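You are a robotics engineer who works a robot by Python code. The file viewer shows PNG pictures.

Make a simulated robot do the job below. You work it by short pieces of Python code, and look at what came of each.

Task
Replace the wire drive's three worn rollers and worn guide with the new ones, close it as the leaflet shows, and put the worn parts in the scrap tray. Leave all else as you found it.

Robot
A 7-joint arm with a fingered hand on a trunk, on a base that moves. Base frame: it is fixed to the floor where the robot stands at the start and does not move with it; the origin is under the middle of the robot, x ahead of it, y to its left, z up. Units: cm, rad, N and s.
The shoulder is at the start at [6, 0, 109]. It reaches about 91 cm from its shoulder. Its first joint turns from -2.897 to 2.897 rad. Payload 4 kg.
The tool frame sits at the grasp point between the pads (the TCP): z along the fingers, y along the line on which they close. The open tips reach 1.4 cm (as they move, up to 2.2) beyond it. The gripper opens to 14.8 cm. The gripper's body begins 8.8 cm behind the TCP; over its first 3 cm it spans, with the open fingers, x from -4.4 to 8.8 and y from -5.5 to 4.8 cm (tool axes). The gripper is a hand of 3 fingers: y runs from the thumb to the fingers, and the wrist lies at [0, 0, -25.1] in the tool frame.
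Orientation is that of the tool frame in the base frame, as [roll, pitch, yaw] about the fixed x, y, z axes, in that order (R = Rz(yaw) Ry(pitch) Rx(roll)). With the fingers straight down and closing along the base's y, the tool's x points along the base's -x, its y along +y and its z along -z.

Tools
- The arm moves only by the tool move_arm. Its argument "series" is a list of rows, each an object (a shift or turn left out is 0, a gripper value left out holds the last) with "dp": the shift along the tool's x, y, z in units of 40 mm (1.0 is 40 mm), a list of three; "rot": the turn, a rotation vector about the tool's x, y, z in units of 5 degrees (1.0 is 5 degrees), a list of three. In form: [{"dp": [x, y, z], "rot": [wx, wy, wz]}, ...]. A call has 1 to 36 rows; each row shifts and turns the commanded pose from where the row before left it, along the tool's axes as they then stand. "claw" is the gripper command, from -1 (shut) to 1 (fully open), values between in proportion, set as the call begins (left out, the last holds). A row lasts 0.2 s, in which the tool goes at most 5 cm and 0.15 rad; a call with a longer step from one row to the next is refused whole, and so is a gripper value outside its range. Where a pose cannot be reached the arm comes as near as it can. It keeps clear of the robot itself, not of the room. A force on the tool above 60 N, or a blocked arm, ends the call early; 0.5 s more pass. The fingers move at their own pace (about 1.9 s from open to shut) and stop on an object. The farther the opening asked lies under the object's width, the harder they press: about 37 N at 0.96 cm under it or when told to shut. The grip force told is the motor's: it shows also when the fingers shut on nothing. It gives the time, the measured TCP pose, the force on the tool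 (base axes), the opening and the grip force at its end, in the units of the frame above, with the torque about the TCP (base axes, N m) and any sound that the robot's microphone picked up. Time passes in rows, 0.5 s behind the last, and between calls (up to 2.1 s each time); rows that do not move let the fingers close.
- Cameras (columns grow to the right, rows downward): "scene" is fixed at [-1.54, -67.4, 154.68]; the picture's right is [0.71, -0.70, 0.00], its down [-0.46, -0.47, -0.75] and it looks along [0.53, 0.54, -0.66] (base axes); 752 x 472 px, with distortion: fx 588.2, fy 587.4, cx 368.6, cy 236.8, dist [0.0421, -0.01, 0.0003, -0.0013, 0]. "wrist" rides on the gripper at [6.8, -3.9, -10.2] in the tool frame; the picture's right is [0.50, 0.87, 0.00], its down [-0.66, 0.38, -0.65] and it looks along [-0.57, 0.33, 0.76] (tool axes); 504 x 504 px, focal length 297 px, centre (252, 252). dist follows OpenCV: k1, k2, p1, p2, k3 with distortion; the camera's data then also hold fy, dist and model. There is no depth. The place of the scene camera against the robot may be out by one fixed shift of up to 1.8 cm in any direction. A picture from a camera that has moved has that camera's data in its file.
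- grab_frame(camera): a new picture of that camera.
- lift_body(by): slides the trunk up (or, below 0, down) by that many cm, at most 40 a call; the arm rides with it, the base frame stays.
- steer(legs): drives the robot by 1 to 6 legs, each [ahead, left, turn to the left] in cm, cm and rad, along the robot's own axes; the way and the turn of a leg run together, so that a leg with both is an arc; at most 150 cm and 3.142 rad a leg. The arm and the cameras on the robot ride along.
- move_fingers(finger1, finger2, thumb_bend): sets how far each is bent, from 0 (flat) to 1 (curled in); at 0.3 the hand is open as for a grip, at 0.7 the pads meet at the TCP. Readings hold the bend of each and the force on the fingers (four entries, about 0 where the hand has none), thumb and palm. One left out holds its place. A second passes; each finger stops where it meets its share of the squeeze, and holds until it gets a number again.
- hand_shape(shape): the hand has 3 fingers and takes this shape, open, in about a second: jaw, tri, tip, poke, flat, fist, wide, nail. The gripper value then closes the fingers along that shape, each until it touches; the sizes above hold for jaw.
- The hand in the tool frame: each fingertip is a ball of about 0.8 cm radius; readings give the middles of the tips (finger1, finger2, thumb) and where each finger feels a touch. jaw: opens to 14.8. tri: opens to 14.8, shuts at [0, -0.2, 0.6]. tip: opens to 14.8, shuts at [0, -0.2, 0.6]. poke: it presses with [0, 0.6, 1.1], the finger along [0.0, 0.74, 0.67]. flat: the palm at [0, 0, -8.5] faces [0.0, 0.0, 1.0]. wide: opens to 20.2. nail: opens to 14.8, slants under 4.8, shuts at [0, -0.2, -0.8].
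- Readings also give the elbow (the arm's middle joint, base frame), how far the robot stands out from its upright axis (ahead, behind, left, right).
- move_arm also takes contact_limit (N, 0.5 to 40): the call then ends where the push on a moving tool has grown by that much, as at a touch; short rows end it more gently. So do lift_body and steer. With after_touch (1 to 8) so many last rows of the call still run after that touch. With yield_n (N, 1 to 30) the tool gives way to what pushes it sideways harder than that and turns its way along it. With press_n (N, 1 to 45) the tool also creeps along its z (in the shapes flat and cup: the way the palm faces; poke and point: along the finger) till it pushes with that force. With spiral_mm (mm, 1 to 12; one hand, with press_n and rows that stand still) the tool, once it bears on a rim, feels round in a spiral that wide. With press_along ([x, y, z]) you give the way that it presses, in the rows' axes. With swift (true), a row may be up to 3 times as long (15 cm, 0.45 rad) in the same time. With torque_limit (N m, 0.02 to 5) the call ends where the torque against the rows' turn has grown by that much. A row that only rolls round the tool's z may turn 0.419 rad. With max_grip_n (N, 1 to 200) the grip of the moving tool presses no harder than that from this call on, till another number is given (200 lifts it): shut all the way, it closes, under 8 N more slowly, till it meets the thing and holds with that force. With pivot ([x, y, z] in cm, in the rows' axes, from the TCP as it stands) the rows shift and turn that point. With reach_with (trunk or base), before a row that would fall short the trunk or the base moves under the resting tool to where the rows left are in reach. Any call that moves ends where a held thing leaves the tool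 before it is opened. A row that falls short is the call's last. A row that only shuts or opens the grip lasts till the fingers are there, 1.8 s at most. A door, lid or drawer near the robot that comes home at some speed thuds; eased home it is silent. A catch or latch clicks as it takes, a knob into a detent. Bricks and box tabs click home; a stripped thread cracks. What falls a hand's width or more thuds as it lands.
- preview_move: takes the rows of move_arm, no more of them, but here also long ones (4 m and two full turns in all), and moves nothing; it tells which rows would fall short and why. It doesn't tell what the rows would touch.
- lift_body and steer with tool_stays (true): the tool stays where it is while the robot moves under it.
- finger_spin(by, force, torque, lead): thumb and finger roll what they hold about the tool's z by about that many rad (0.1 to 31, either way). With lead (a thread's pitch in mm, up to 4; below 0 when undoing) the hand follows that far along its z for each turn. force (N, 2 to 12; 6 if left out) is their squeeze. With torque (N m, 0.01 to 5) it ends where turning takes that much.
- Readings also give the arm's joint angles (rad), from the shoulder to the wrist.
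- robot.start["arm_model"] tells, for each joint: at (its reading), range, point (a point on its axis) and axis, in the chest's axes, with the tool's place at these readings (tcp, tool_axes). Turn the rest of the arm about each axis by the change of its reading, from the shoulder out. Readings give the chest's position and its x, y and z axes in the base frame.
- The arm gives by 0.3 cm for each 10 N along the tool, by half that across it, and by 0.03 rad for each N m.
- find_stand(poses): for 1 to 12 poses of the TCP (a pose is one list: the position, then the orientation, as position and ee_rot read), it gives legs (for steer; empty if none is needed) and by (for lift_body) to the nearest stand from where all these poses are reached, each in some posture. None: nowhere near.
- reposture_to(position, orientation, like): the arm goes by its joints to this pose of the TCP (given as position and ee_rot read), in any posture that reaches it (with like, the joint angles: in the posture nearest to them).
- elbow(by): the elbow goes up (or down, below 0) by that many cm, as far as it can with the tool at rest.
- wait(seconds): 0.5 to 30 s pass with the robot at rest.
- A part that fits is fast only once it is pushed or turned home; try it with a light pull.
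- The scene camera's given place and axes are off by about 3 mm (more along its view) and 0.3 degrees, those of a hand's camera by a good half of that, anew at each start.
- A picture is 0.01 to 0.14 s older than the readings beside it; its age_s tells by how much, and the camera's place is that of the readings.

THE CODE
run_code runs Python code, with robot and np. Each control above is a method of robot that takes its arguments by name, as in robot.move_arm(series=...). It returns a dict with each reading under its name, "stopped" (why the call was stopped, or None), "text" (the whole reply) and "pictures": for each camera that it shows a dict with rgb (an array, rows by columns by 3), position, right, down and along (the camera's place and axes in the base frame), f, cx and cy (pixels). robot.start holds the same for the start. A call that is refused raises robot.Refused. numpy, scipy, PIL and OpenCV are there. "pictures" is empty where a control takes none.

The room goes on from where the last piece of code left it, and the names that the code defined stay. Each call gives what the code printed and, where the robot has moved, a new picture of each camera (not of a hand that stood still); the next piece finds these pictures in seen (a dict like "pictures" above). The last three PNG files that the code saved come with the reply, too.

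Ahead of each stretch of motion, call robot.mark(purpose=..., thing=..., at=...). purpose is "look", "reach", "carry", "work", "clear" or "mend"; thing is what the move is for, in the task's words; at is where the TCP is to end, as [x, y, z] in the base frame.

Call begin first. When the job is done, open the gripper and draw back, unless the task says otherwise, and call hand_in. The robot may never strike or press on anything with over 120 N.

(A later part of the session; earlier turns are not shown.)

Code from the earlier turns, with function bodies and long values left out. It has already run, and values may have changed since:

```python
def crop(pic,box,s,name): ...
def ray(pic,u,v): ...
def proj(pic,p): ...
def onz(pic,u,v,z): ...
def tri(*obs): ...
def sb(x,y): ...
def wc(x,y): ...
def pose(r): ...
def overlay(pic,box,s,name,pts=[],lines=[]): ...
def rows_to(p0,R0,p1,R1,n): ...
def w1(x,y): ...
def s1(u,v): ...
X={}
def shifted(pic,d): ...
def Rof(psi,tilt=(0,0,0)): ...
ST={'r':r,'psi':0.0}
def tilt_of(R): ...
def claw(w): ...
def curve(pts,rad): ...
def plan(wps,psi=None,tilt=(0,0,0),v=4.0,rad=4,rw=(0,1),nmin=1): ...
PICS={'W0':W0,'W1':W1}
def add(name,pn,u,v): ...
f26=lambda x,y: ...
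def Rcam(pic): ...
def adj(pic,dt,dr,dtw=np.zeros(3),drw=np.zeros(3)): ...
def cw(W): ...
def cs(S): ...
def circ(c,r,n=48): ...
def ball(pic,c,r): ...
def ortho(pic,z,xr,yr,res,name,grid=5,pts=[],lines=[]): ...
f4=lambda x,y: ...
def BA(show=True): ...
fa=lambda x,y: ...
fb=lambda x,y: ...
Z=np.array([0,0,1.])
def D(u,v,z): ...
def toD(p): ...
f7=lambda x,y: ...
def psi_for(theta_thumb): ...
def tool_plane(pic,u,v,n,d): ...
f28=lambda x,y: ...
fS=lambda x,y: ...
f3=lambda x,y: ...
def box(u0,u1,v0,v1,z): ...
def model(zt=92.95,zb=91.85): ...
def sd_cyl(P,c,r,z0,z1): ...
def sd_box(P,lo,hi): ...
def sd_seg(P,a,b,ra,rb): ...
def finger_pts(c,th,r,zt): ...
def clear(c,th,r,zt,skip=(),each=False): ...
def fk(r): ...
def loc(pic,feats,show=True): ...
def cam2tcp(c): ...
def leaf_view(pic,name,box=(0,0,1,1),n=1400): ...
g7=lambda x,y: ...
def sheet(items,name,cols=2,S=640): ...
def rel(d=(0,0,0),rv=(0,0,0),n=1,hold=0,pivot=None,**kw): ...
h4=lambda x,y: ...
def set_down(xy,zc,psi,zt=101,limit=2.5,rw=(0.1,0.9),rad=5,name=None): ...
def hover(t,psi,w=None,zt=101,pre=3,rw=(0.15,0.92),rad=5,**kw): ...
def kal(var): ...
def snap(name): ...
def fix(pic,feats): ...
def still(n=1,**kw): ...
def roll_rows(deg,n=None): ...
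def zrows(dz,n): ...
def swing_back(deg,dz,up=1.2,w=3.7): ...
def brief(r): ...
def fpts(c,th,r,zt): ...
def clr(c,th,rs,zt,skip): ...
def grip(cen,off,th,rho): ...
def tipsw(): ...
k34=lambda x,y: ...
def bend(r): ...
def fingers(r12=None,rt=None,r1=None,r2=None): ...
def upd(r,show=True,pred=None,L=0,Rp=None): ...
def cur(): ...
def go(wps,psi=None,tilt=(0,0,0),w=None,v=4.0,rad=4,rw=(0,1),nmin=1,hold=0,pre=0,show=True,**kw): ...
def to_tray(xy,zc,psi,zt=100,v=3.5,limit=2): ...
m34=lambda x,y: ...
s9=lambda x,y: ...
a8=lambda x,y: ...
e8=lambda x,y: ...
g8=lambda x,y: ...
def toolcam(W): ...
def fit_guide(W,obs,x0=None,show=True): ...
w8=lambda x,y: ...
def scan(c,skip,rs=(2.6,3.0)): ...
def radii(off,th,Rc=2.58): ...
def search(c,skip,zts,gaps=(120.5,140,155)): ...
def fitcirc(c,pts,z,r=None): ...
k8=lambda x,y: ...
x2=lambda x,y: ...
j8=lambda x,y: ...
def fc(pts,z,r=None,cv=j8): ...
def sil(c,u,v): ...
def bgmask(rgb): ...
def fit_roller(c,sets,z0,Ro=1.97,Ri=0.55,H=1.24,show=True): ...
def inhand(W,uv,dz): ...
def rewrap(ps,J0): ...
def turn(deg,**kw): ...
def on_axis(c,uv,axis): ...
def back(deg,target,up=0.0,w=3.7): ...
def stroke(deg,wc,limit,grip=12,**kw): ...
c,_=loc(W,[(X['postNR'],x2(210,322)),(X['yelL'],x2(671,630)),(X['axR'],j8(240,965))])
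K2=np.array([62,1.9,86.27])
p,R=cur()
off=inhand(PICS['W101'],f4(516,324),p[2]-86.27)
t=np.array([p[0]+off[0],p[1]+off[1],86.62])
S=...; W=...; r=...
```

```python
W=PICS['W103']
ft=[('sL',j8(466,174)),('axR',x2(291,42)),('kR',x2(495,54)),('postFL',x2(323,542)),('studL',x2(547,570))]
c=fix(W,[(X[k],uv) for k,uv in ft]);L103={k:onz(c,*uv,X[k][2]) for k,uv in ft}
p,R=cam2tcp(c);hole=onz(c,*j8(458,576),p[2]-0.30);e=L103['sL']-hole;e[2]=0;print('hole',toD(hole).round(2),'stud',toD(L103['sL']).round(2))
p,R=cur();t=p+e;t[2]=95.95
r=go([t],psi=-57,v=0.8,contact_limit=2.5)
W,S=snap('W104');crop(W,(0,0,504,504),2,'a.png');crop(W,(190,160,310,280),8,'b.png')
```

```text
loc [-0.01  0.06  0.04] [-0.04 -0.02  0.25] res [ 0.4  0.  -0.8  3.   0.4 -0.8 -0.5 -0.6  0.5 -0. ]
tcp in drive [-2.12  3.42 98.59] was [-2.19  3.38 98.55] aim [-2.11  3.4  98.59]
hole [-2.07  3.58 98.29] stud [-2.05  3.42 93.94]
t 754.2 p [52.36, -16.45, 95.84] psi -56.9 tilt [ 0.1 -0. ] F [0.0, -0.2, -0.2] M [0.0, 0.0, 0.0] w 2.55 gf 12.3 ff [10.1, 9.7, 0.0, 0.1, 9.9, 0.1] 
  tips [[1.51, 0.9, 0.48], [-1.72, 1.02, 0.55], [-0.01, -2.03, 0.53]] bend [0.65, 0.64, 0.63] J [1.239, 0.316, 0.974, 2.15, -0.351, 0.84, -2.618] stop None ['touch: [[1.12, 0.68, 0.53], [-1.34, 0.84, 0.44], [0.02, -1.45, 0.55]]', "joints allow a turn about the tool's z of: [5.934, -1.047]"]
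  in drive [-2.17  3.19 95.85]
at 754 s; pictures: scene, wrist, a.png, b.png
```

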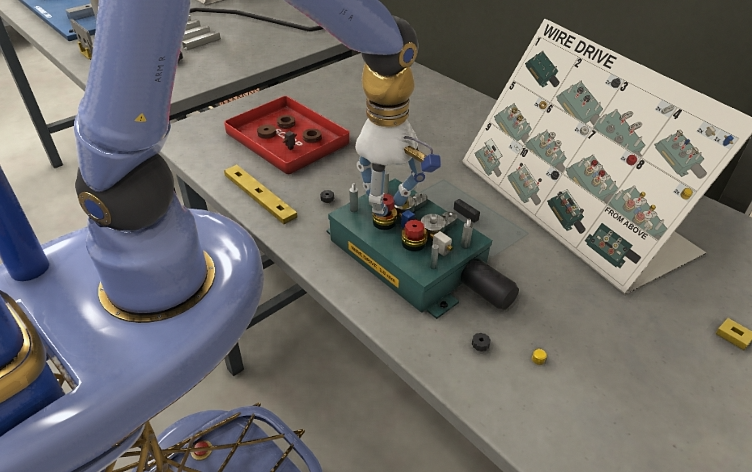

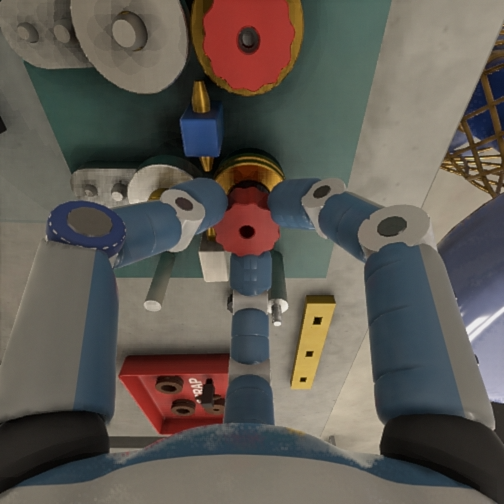

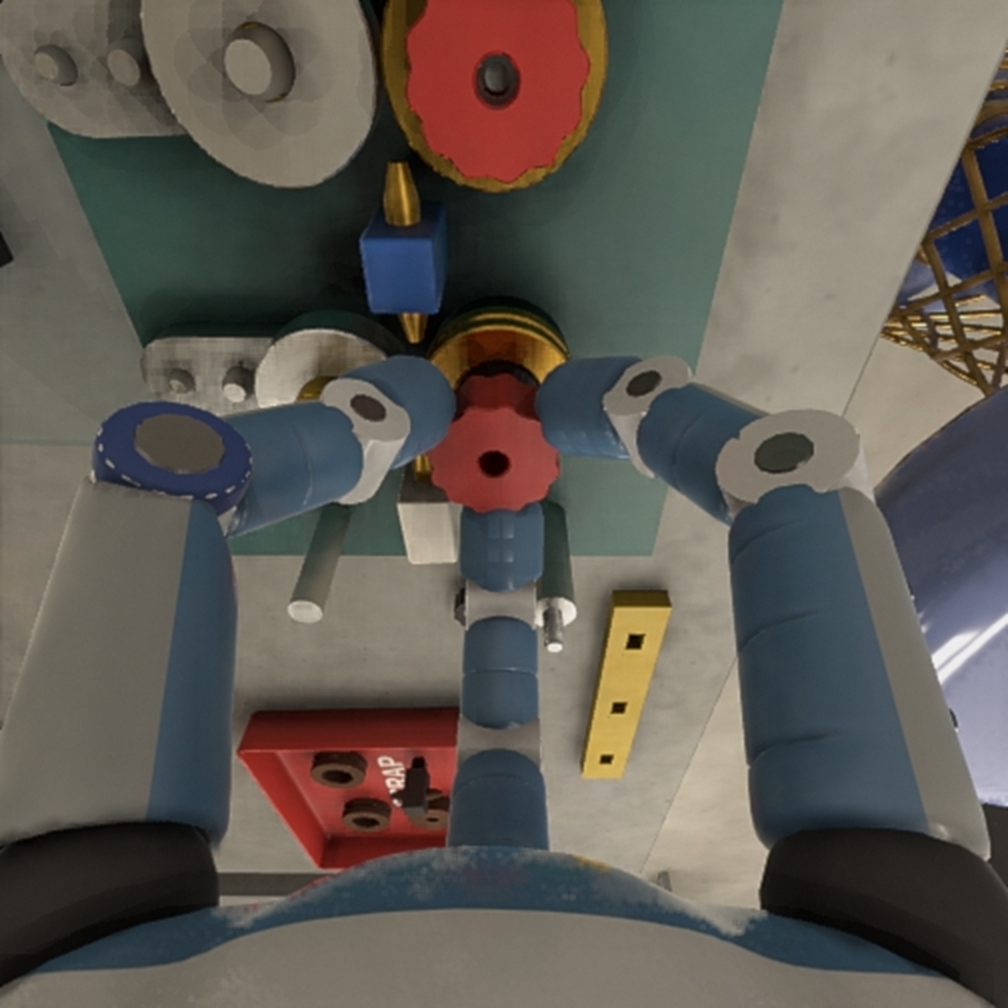

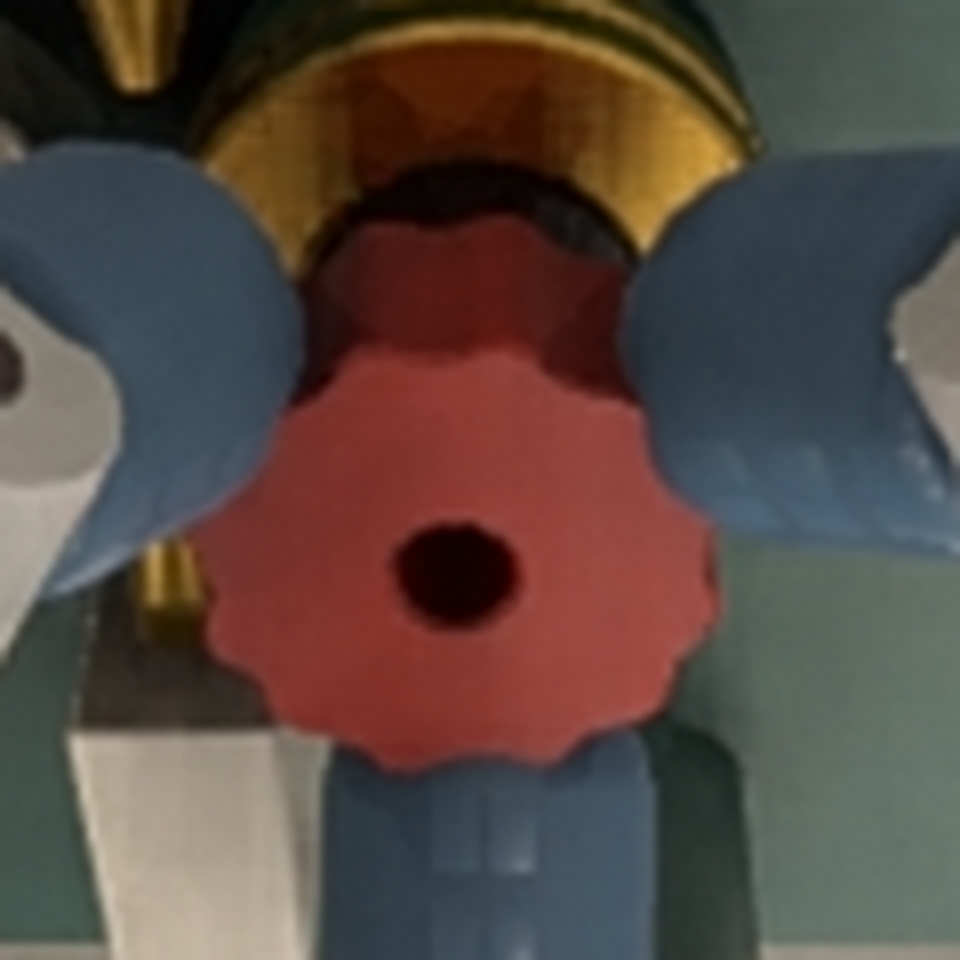

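```python
W=PICS['W104']
c=fix(W,[(L103['axR'],x2(249,66)),(L103['kR'],x2(496,80)),(L103['postFL'],x2(305,610)),(L103['studL'],x2(554,646))])
p,R=cam2tcp(c);hole=onz(c,*j8(458,576),p[2]-0.30);e=L103['sL']-hole;e[2]=0;print('hole',toD(hole).round(2),'stud',toD(L103['sL']).round(2),'bore',fc([(303,255),(360,195),(470,158),(575,190),(638,255)],93.1,1.14)[0])
p,R=cur();t=p+e;t2=t.copy();t[2]=p[2]-0.08;t2[2]=94.9
r=go([t,t2],psi=-57,v=0.2,rad=0.03,contact_limit=2.5)
W,S=snap('W105');crop(W,(190,160,310,280),8,'a.png')
if ST['p'][2]<95.5:
    robot.mark(purpose='work',thing='left red knob',at=D(-2.08,3.41,94.88).tolist())
    pv=onz(toolcam(W),*j8(458,578),0.28);print(pv)
    r=turn(300,press_n=3,torque_limit=0.15,pivot=[float(pv[0])*0.7,float(pv[1])*0.7,0])
    W,S=snap('W106');crop(W,(190,160,310,280),8,'b.png');crop(W,(0,0,504,504),2,'c.png')
```

```text
loc [-0.03 -0.05 -0.  ] [ 0.07 -0.04  0.14] res [ 0.4 -0.2 -0.6  0.   0.1  0.6  0.3 -0.2]
tcp in drive [-2.06  3.27 95.88] was [-2.11  3.24 95.86] aim [-2.08  3.25 95.92]
hole [-2.    3.43 95.58] stud [-2.05  3.42 93.94] bore [-2.05  3.35 93.1 ]
t 756.2 p [52.25, -16.38, 95.12] psi -56.9 tilt [-0.  -0.1] F [-0.6, 0.6, 2.2] M [0.02, 0.0, 0.02] w 2.53 gf 12.6 ff [10.7, 9.9, 0.0, 0.0, 10.1, 0.0] 
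  tips [[1.51, 0.9, 0.48], [-1.66, 1.24, 0.55], [0.01, -1.87, 0.49]] bend [0.65, 0.64, 0.63] J [1.223, 0.332, 0.958, 2.162, -0.372, 0.819, -2.599] stop stopped in row 7: the force on the tool changed by as much as was asked; the commanded pose now lies on the row's line, as far along as the tool got ['touch: [[1.13, 0.71, 0.45], [-1.29, 0.82, 0.45], [0.0, -1.46, 0.42]]', "joints allow a turn about the tool's z of: [5.934, -1.047]", "stopped in row 7: the force on the tool changed by as much as was asked; the commanded pose now lies on the row's line, as far along as the tool got"]
  in drive [-2.28  3.24 95.1 ]
[-0.16464829  0.02988301  0.28      ]
t 759.8 [-2.16  3.22 95.02] psi 244 F [-0.6, -0.6, 2.9] Mz 0.01 w 2.65 ff [10.7, 11.1, 0.0, 0.1, 10.9, 0.0] None []
at 760 s; pictures: scene, wrist, a.png, b.png, c.png
```

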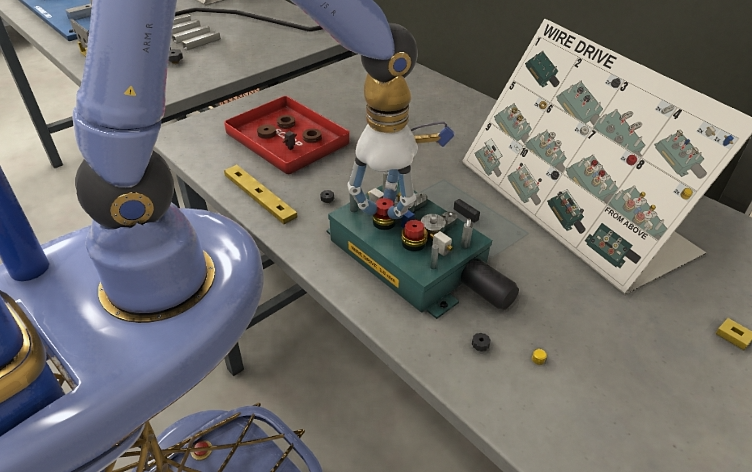

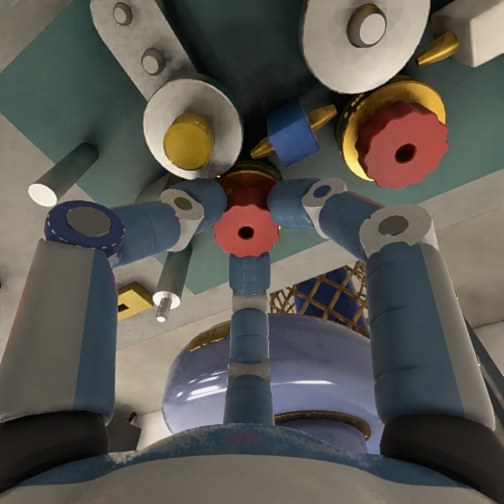

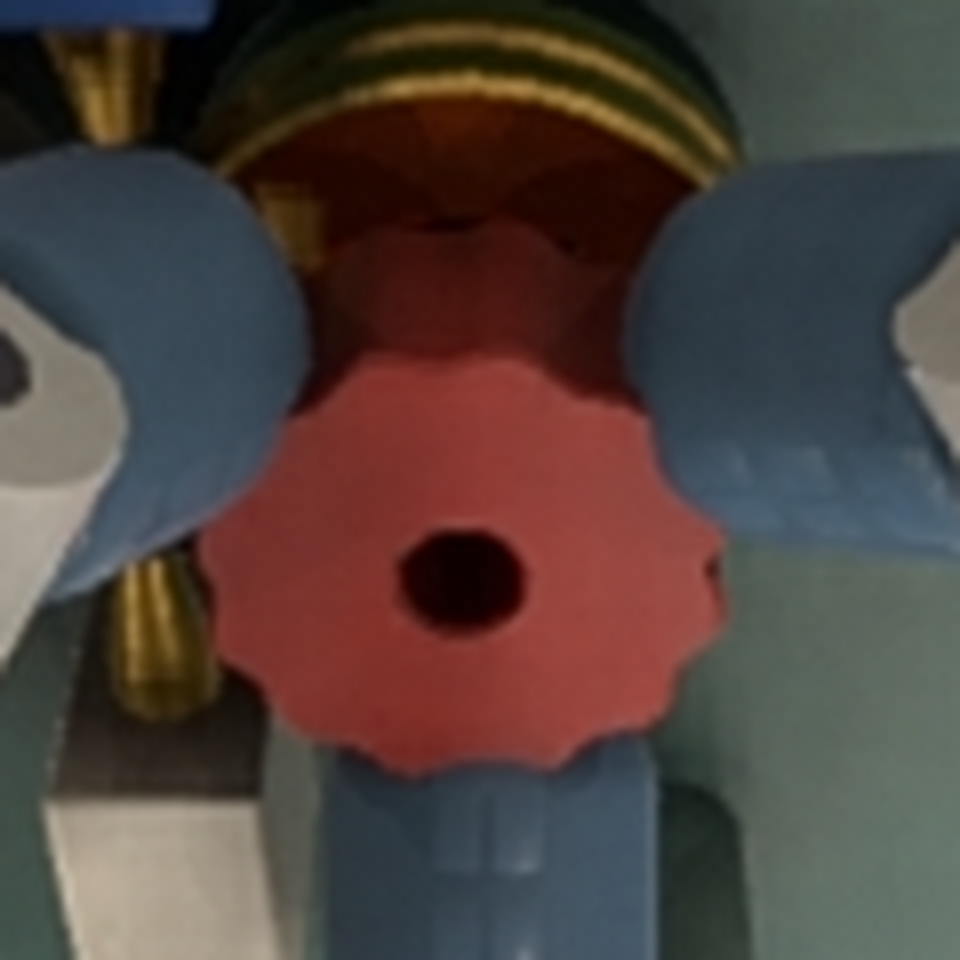

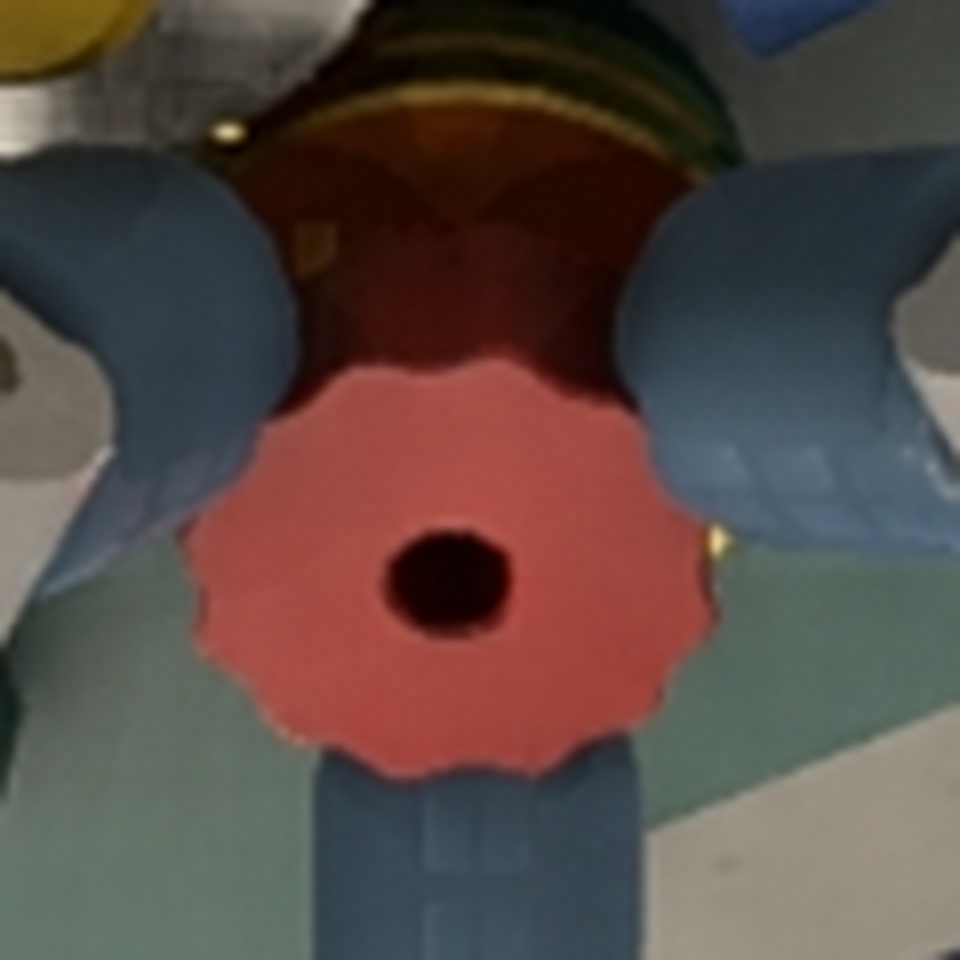

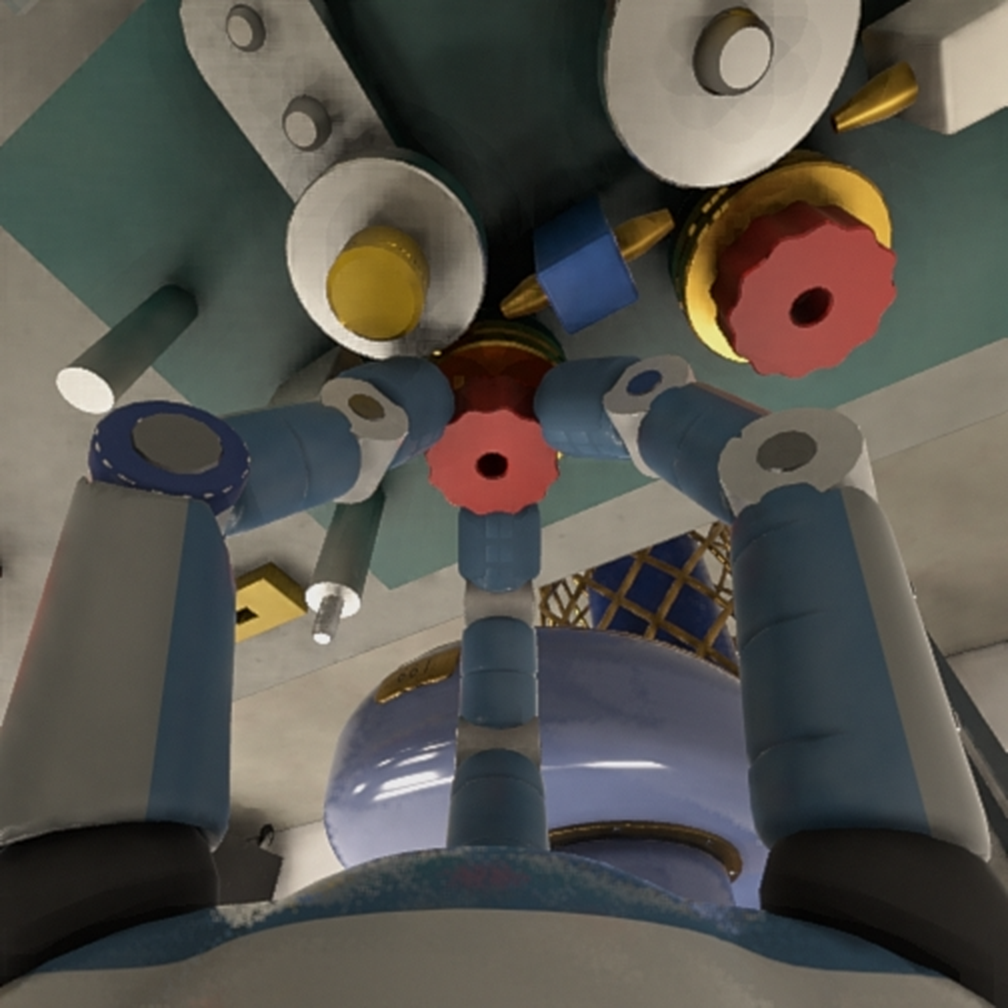

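```python
W=PICS['W106']
c=fix(W,[(L103['axR'],x2(746,53)),(L103['kR'],x2(811,307)),(X['postFL'],x2(85,390)),(X['studL'],x2(323,637)),(X['yelL'],x2(374,294))]);print(on_axis(c,j8(450,583),X['sL']))
for i,z in enumerate([95.2,95.12,95.04,94.97,94.92,94.9]):
    r=back(-57-ST['psi'],D(-2.07,3.41,z),up=1.2)
    if r['stopped']: break
    r=stroke(300,1.9,0.15)
    if r['stopped']: break
print(r['text'])
W,S=snap('W107');crop(W,(190,160,310,280),8,'b.png');crop(W,(0,0,504,504),2,'c.png')
```

```text
loc [-0.11 -0.04 -0.06] [ 0.13  0.03 -0.24] res [-0.   1.3  0.1 -1.9 -0.7 -0.8 -0.   0.3  0.6  0.4]
tcp in drive [-2.1   3.31 94.93] was [-2.09  3.27 95.01] aim [-2.1   3.31 94.93]
(94.86, 0.02)
t 765.5 [-2.13  3.42 95.19] psi -57 F [0.1, 1.0, 0.1] Mz 0.01 w 3.78 ff [0.1, 0.0, 0.0, 0.0, 0.0, 0.0] None []
t 770.2 [-2.17  3.33 95.07] psi 243 F [-0.6, -0.8, 0.7] Mz 0.01 w 2.51 ff [9.4, 10.1, 0.0, 0.0, 9.8, 0.1] None []
t 776.1 [-2.05  3.42 95.15] psi -57 F [-0.1, -0.1, 0.4] Mz 0.03 w 3.78 ff [0.0, 0.0, 0.0, 0.1, 0.0, 0.1] None []
t 781.6 [-2.19  3.46 95.08] psi 243 F [-0.3, 3.2, -0.3] Mz 0.04 w 2.65 ff [8.7, 10.7, 0.1, 0.1, 10.3, 0.0] None []
t 787.7 [-2.04  3.33 95.09] psi -57 F [0.5, 0.7, -0.5] Mz 0.02 w 3.63 ff [0.0, 0.0, 0.0, 0.1, 0.0, 0.0] None []
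t 792.5 [-2.09  3.43 94.94] psi 243 F [-1.0, 1.3, 1.1] Mz 0.01 w 2.48 ff [9.4, 9.7, 0.1, 0.0, 9.3, 0.0] None []
t 798.3 [-1.99  3.32 95.15] psi -57 F [-0.3, 0.3, 0.3] Mz -0.02 w 3.56 ff [0.0, 0.0, 0.1, 0.1, 0.0, 0.0] None []
t 803.1 [-2.04  3.24 94.99] psi 217 F [0.7, -1.5, 0.8] Mz 0.28 w 2.54 ff [10.3, 12.2, 0.0, 0.0, 10.5, 0.0] stopped in row 18: the torque grew by the amount asked; the commanded pose is now the measured one []
t: 803.1
position: [52.5, -16.44, 95.0]
ee_rot: [3.14, 0.0, -0.654]
force: [0.7, -1.5, 0.8]
moment: [-0.02, -0.02, 0.28]
gripper_width: 2.54
finger_force: 11.8
shape: tip
bend: [0.65, 0.64, 0.63]
finger forces: [10.3, 12.2, 0.0, 0.0, 10.5, 0.0]
fingertips: [[1.68, 0.78, 0.44], [-1.58, 1.35, 0.58], [0.04, -1.93, 0.47]]
touch: [[1.18, 0.47, 0.54], [-1.01, 0.98, 0.51], [0.12, -1.33, 0.48]]
joint angles: [0.035, 0.229, -0.374, 2.157, 0.115, 0.775, 1.738]
elbow: [30.08, -4.91, 140.86]
joints allow a turn about the tool's z of: [2.094, -5.934]
trunk travel left (down, up): [-52.2, 6.8]
robot x, y, heading: [13.23, -2.83, -0.001]
stands out: [50.2, 32.4, 30.5, 29.5]
chest position: [13.03, -3.12, 108.66]
chest axes: [[1.0, -0.0033, -0.0001], [0.0033, 1.0, 0.0001], [0.0001, -0.0001, 1.0]]
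stopped in row 18: the torque grew by the amount asked; the commanded pose is now the measured one
at 803 s; pictures: scene, wrist, b.png, c.png
```

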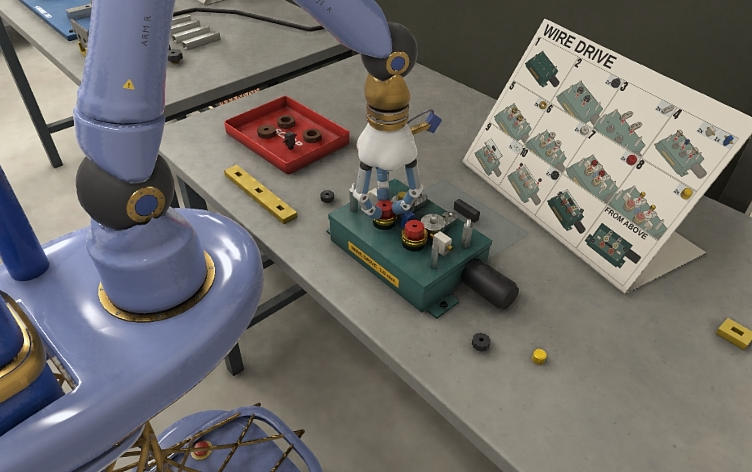

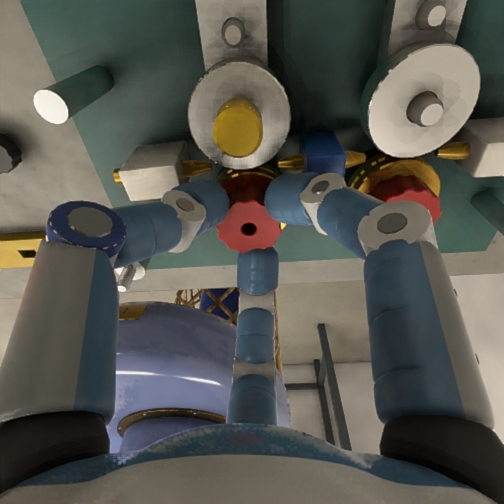

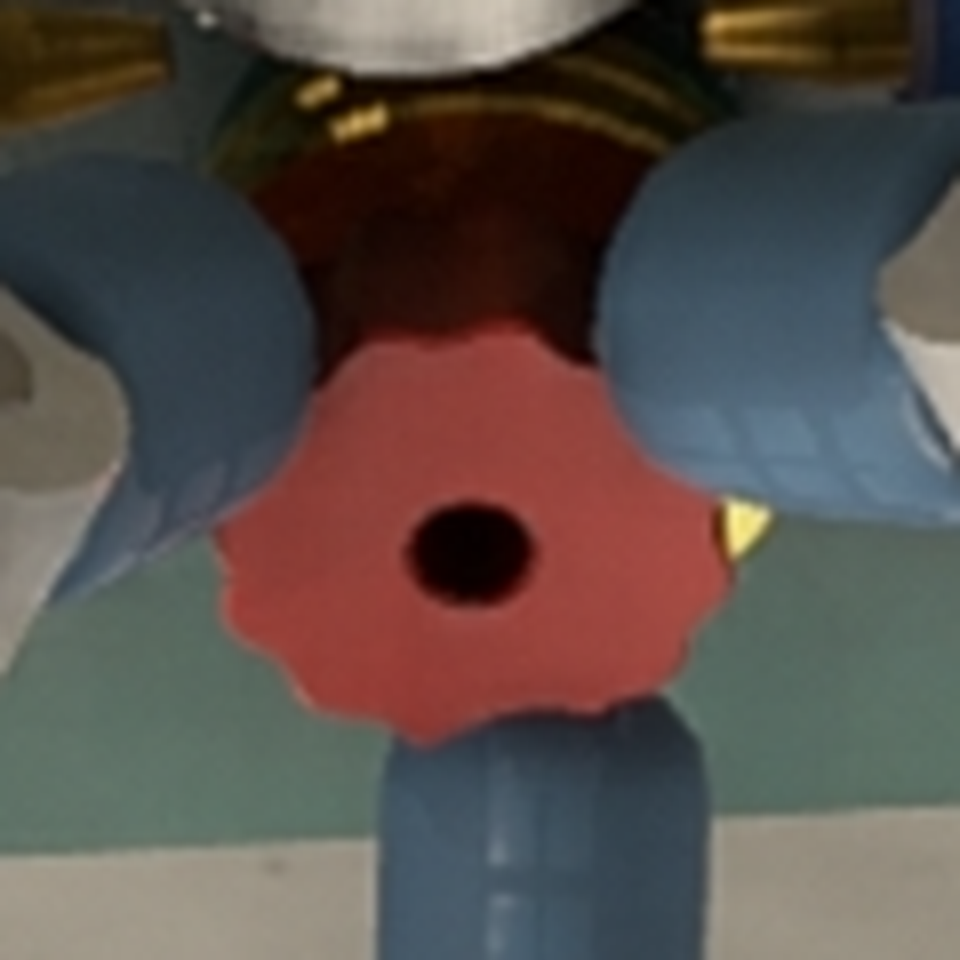

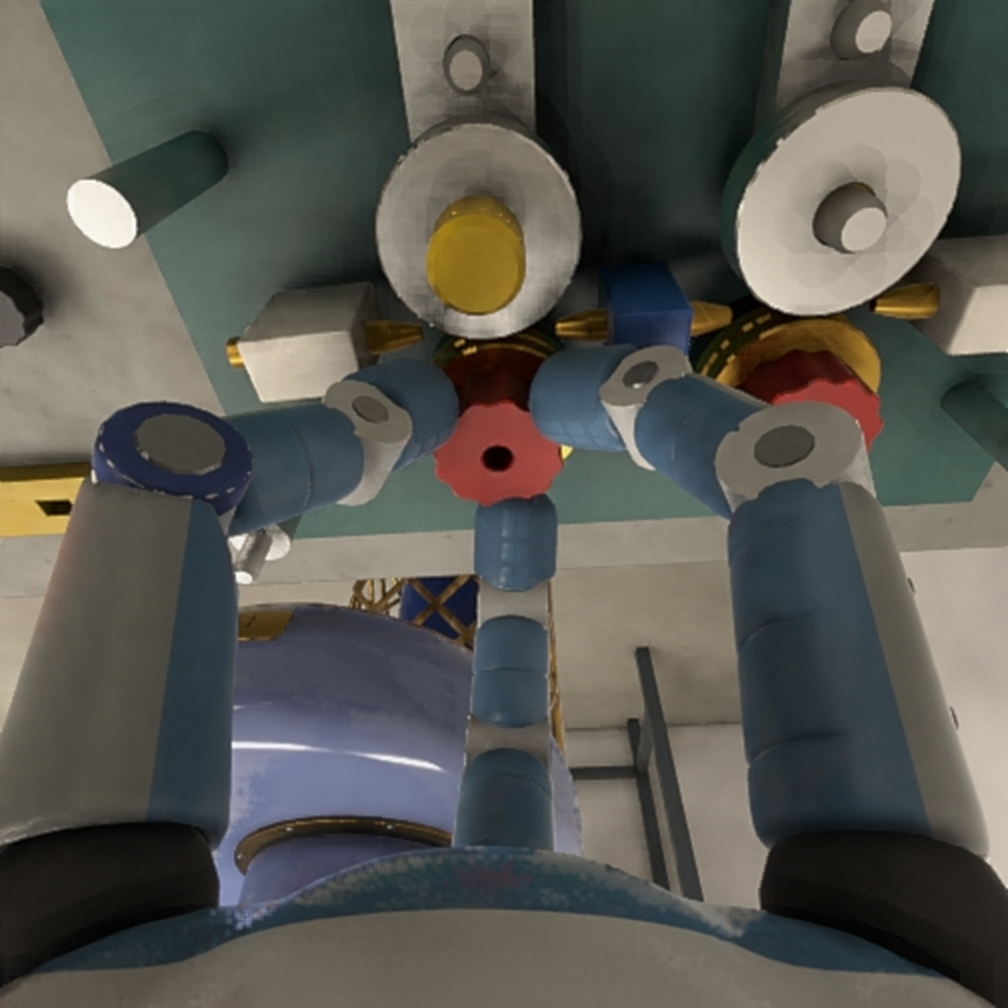

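```python
W=PICS['W107']
c,_=loc(W,[(L103['axR'],x2(863,229)),(X['postFL'],x2(102,213)),(X['studL'],x2(243,577)),(X['yelL'],x2(475,264))]);print(on_axis(c,j8(470,554),X['sL']))
print(tri((cw(PICS['W79']),115,272),(cs(PICS['SW107']),540,353.5)))
CP=np.array([51.5,-47.7,86.15]);t=CP+2.6*Z
robot.mark(purpose='reach',thing='yellow cap',at=(CP+0.4*Z).tolist())
r=hover(t,185,w=3.4,zt=100.5,pre=2,rad=4,v=4)
W,S=snap('W108');overlay(cw(W),(190,140,310,260),8,'b.png',lines=[circ(CP,0.9)]);print(cam2tcp(cw(W))[0]);crop(S,(360,170,500,280),7,'c.png')
```

```text
loc [-0.09 -0.04 -0.04] [ 0.05 -0.   -0.13] res [-0.4 -0.2 -0.3 -0.6  0.1 -0.1  0.8  1.5]
(94.57, 0.02)
(array([ 51.58, -47.59,  86.17]), [0.04, 0.04])
t 807.4 p [51.37, -47.67, 88.68] psi 185.7 tilt [-0.  -0.1] F [0.8, 0.2, -0.7] M [0.01, -0.01, 0.0] w 3.36 gf 0.0 ff [0.0, 0.0, 0.1, 0.0, 0.0, 0.0] 
  tips [[2.25, 1.31, 0.53], [-2.21, 1.36, 0.68], [-0.01, -2.48, 0.65]] bend [0.61, 0.61, 0.61] J [0.73, 0.82, -0.34, 1.396, 0.298, 0.977, 0.525] stop None ["joints allow a turn about the tool's z of: [2.793, -4.189]"]
  in drive [ -1.46 -28.04  88.7 ]
[ 51.29651699 -47.66007505  88.81476344]
at 807 s; pictures: scene, wrist, b.png, c.png
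```

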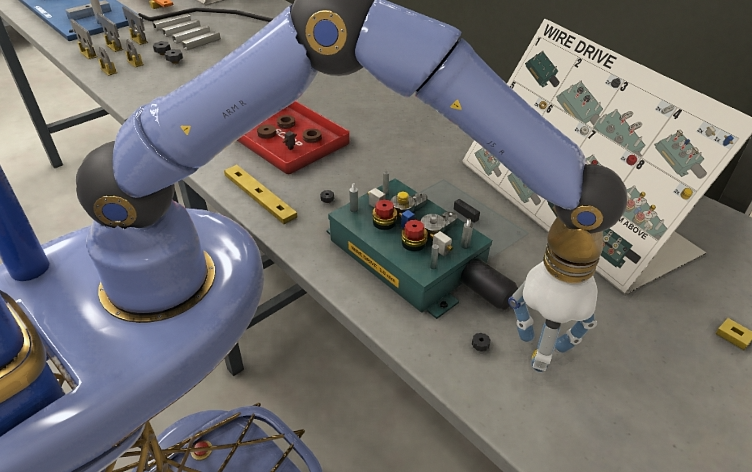

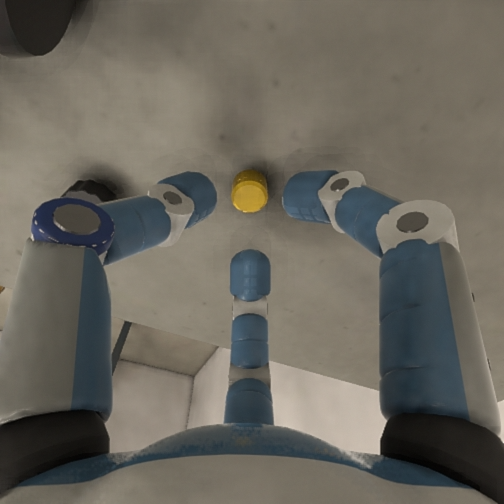

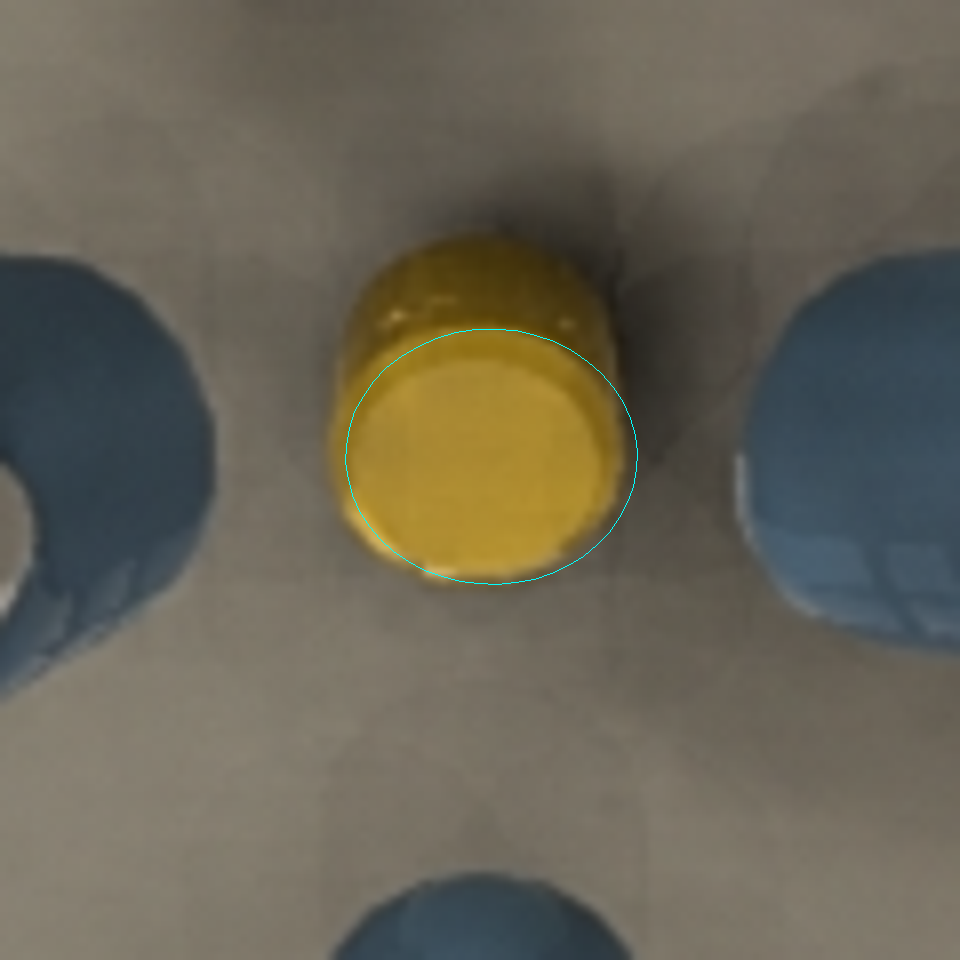

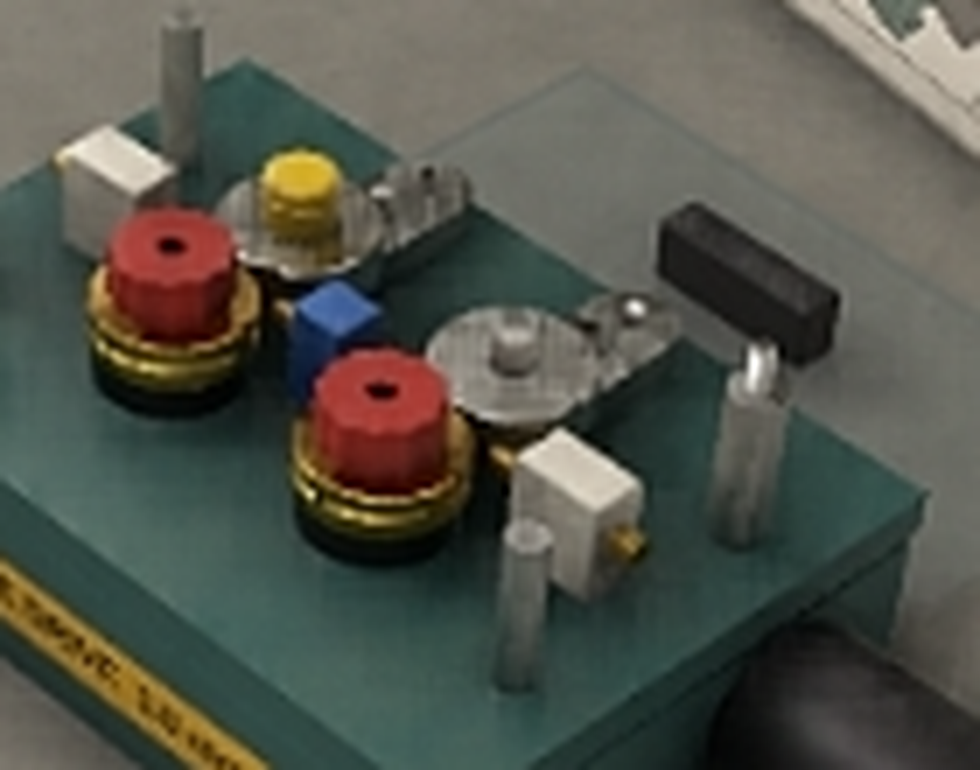

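```python
p,R=cur();off=inhand(PICS['W108'],(190+474/8-.5,140+468/8-.5),p[2]-86.15);print(p,off)
t=np.array([p[0]+off[0],p[1]+off[1],86.52])
r=go([[t[0],t[1],88.0],t],psi=185,v=0.7,rad=0.4,contact_limit=3)
if not r['stopped'] or ST['p'][2]<86.6:
    r=still(6,claw=claw(0.6),max_grip_n=15)
    W,S=snap('W109');crop(W,(190,160,310,280),8,'c.png');print(cam2tcp(cw(W))[0])
    if min(r['finger forces'][0],r['finger forces'][1],r['finger forces'][4])>4 and 1.0<r['gripper_width']<2.0:
        robot.mark(purpose='carry',thing='yellow cap',at=D(2.06,-3.41,94.8).tolist())
        r=hover(D(2.06,-3.43,98.3),153,zt=100.5,pre=0,rad=3,v=3.2)
        W,S=snap('W110');crop(W,(0,0,504,504),2,'a.png');crop(W,(190,160,310,280),8,'b.png')
```

```text
[ 51.37289033 -47.67202899  88.74871736] [ 0.1552659   0.05694168 -2.59871736]
t 808.8 p [51.44, -47.73, 86.47] psi 185.7 tilt [-0.  -0.1] F [0.4, 0.4, 0.7] M [-0.01, 0.0, 0.01] w 3.36 gf 0.1 ff [0.1, 0.0, 0.0, 0.0, 0.1, 0.0] 
  tips [[2.25, 1.31, 0.53], [-2.21, 1.36, 0.68], [-0.01, -2.48, 0.65]] bend [0.61, 0.61, 0.61] J [0.733, 0.855, -0.33, 1.407, 0.311, 0.932, 0.52] stop None ["joints allow a turn about the tool's z of: [2.793, -4.363]"]
  in drive [ -1.37 -28.03  86.47]
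t 810.4 p [51.43, -47.73, 86.47] psi 185.7 tilt [-0.  -0.1] F [-0.4, 0.0, -0.4] M [0.03, 0.02, 0.0] w 1.24 gf 15.3 ff [14.0, 13.2, 0.0, 0.0, 13.0, 0.0] 
  tips [[1.31, 0.74, 0.46], [-1.32, 0.71, 0.54], [0.04, -1.19, 0.53]] bend [0.67, 0.67, 0.67] J [0.733, 0.855, -0.332, 1.407, 0.311, 0.93, 0.52] stop None ['mean force: [-0.11, -0.12, 0.65]', 'touch: [[0.76, 0.52, 0.5], [-0.83, 0.46, 0.63], [-0.01, -0.72, 0.53]]', "joints allow a turn about the tool's z of: [2.793, -4.363]"]
[ 51.46672504 -47.40949691  86.60110639]
t 813.7 p [56.07, -23.13, 98.52] psi 153.0 tilt [-0. -0.] F [-0.7, 0.0, -0.7] M [-0.01, -0.03, 0.02] w 1.28 gf 14.7 ff [14.5, 14.5, 0.0, 0.0, 12.8, 0.0] 
  tips [[1.25, 0.88, 0.52], [-1.32, 0.71, 0.54], [-0.08, -1.11, 0.55]] bend [0.66, 0.67, 0.67] J [0.312, 0.314, -0.216, 1.888, 0.08, 0.948, 0.529] stop None ['touch: [[0.93, 0.57, 0.45], [-0.79, 0.64, 0.5], [-0.01, -0.62, 0.47]]', "joints allow a turn about the tool's z of: [3.316, -4.538]"]
  in drive [ 1.91 -3.28 98.52]
at 814 s; pictures: scene, wrist, c.png, a.png, b.png
```

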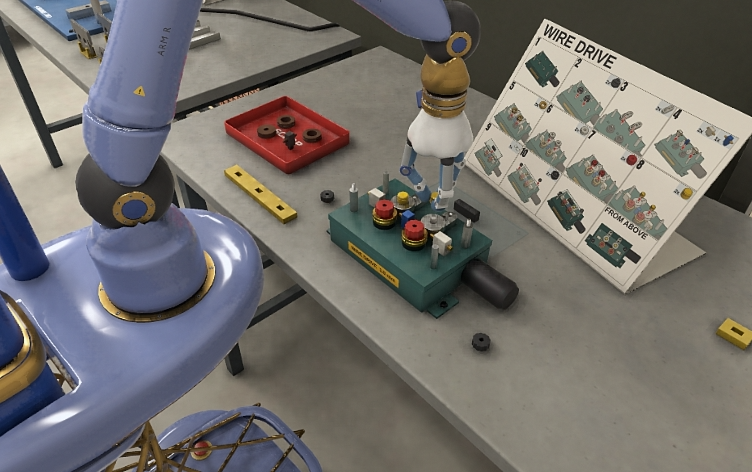

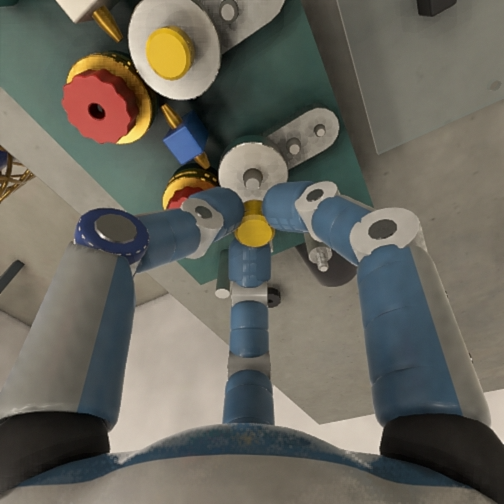

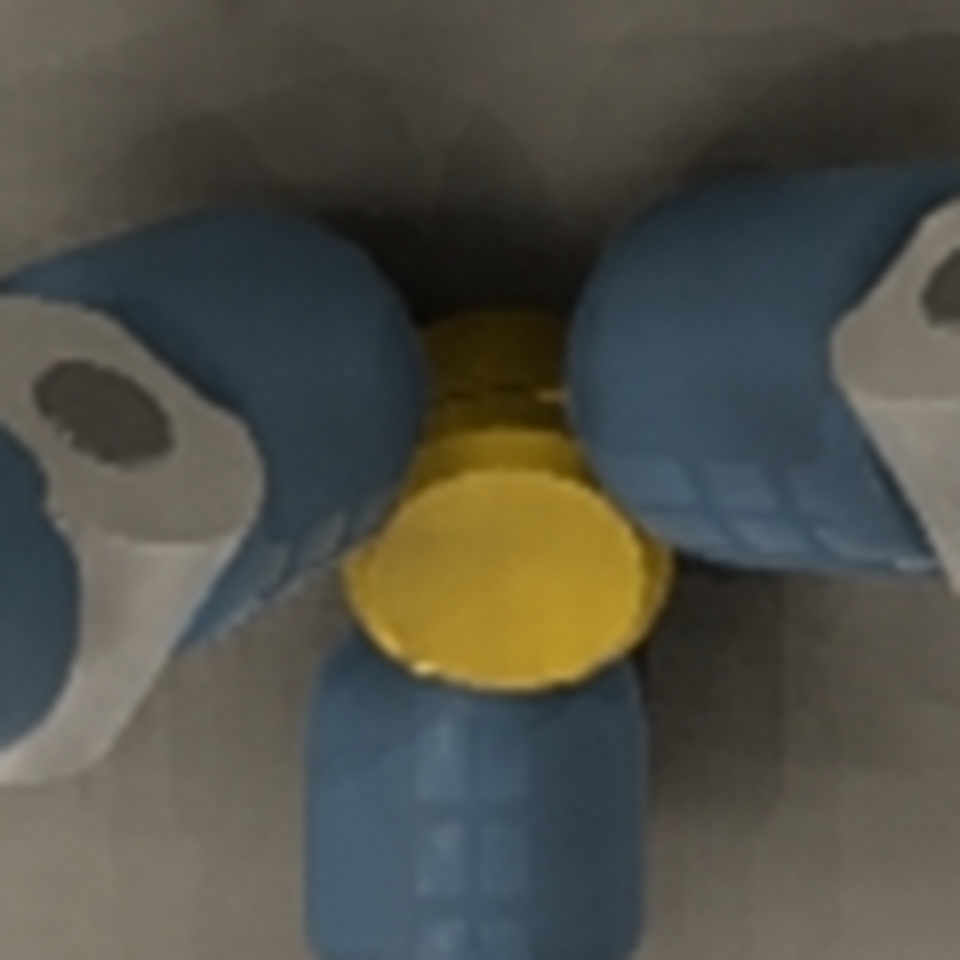

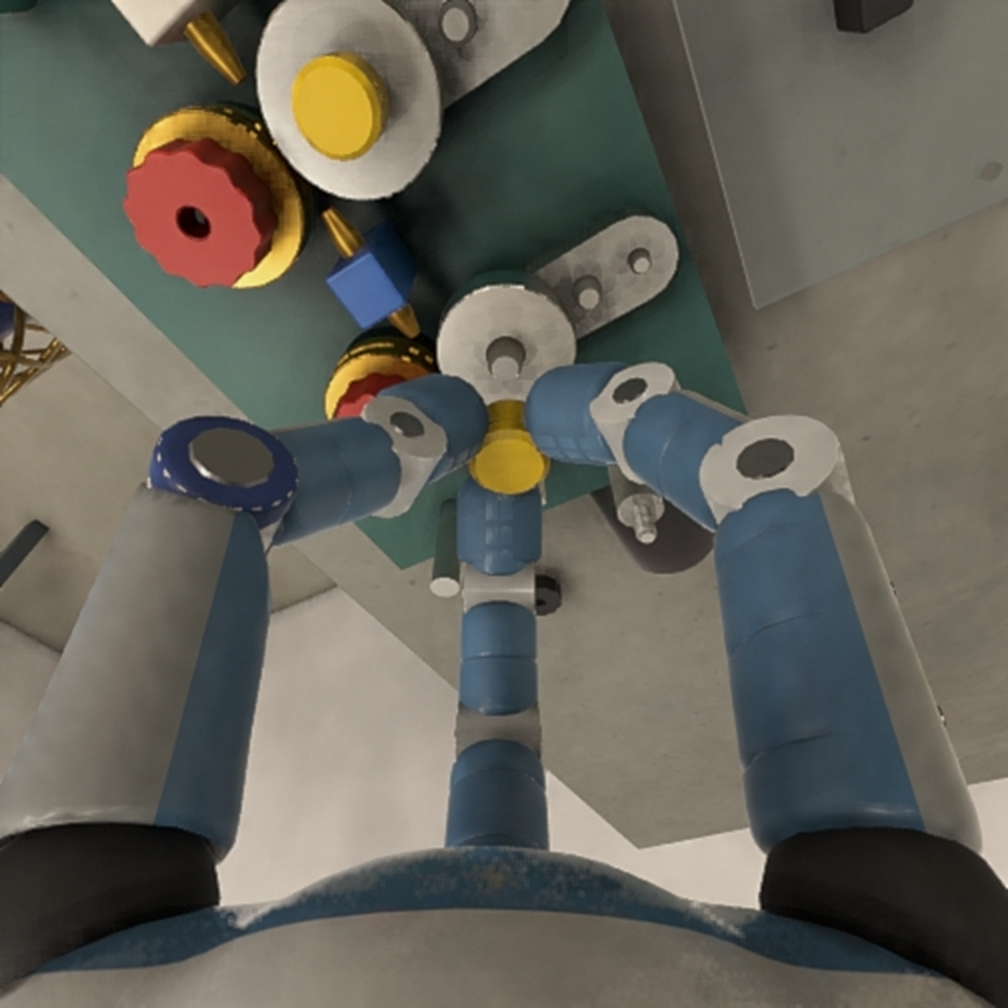

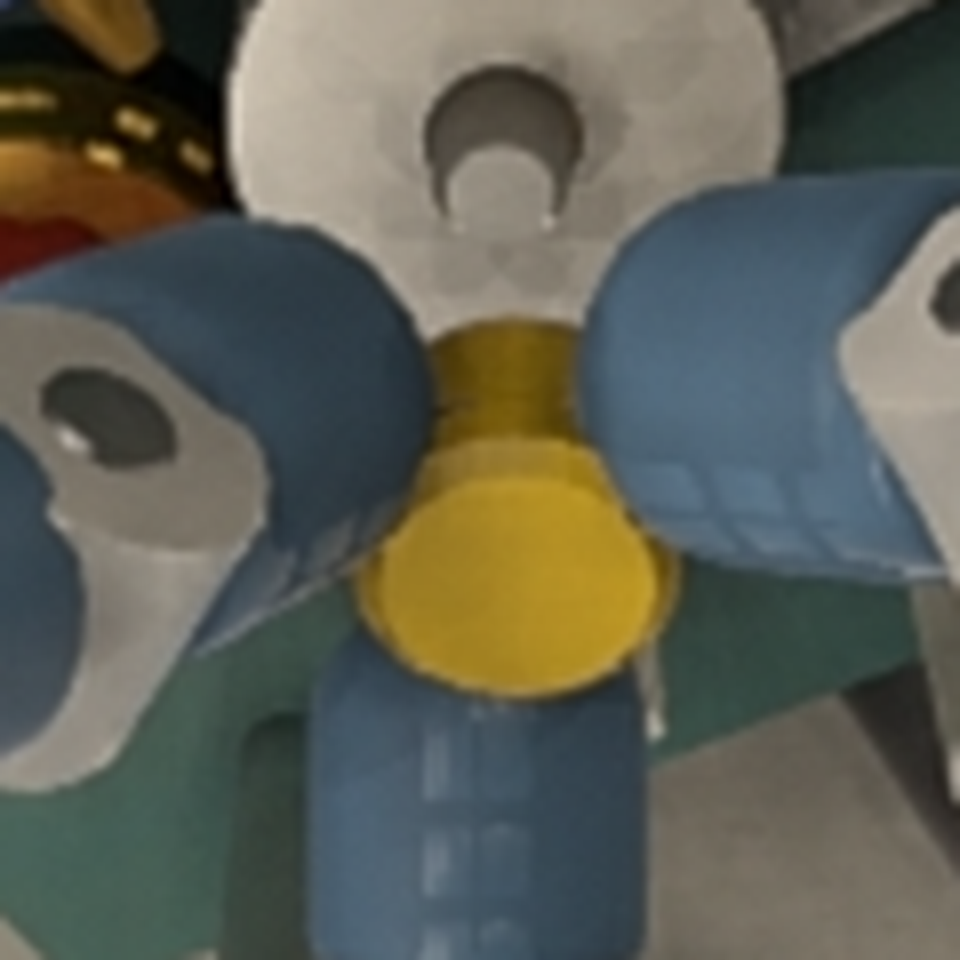

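```python
W=PICS['W110']
ft=[('axR',j8(501,194)),('kL',x2(193,222)),('yelL',x2(333,107)),('postNR',x2(444,586)),('studR',x2(646,537))]
c=fix(W,[(X[k],uv) for k,uv in ft]);L110={k:onz(c,*uv,X[k][2]) for k,uv in ft}
p,R=cam2tcp(c)
for dz in (0.25,0.35,0.45):
    print(dz,'top',toD(onz(c,*j8(518,586),p[2]-dz)).round(2),fc([(381,585),(420,505),(518,476),(610,505),(656,585),(610,670),(518,696),(425,668)],p[2]-dz)[:2],'low',fc([(428,350),(465,326),(510,317),(560,322),(582,330)],p[2]-dz-1.28,0.9)[0])
print('axle',toD(L110['axR']).round(2),'left cap top radius',fitcirc(c,[x2(*k) for k in [(293,100),(330,57),(374,110),(340,158)]],94.41)[1])
```

```text
loc [ 0.03  0.02 -0.13] [0.04 0.13 0.07] res [-0.7 -1.2 -1.  -0.5  1.   1.9  0.1  0.8  0.5 -0.7]
tcp in drive [ 1.97 -3.31 98.45] was [ 1.92 -3.3  98.55] aim [ 1.99 -3.35 98.4 ]
0.25 top [ 2.11 -3.61 98.2 ] (array([ 2.09, -3.64, 98.2 ]), 0.76) low [ 2.15 -3.61 96.92]
0.35 top [ 2.07 -3.68 98.1 ] (array([ 2.06, -3.71, 98.1 ]), 0.77) low [ 2.12 -3.66 96.82]
0.45 top [ 2.04 -3.75 98.  ] (array([ 2.02, -3.77, 98.  ]), 0.78) low [ 2.09 -3.71 96.72]
axle [ 2.06 -3.49 93.88] left cap top radius 0.83
at 814 s; pictures: none, as the robot has not moved
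```

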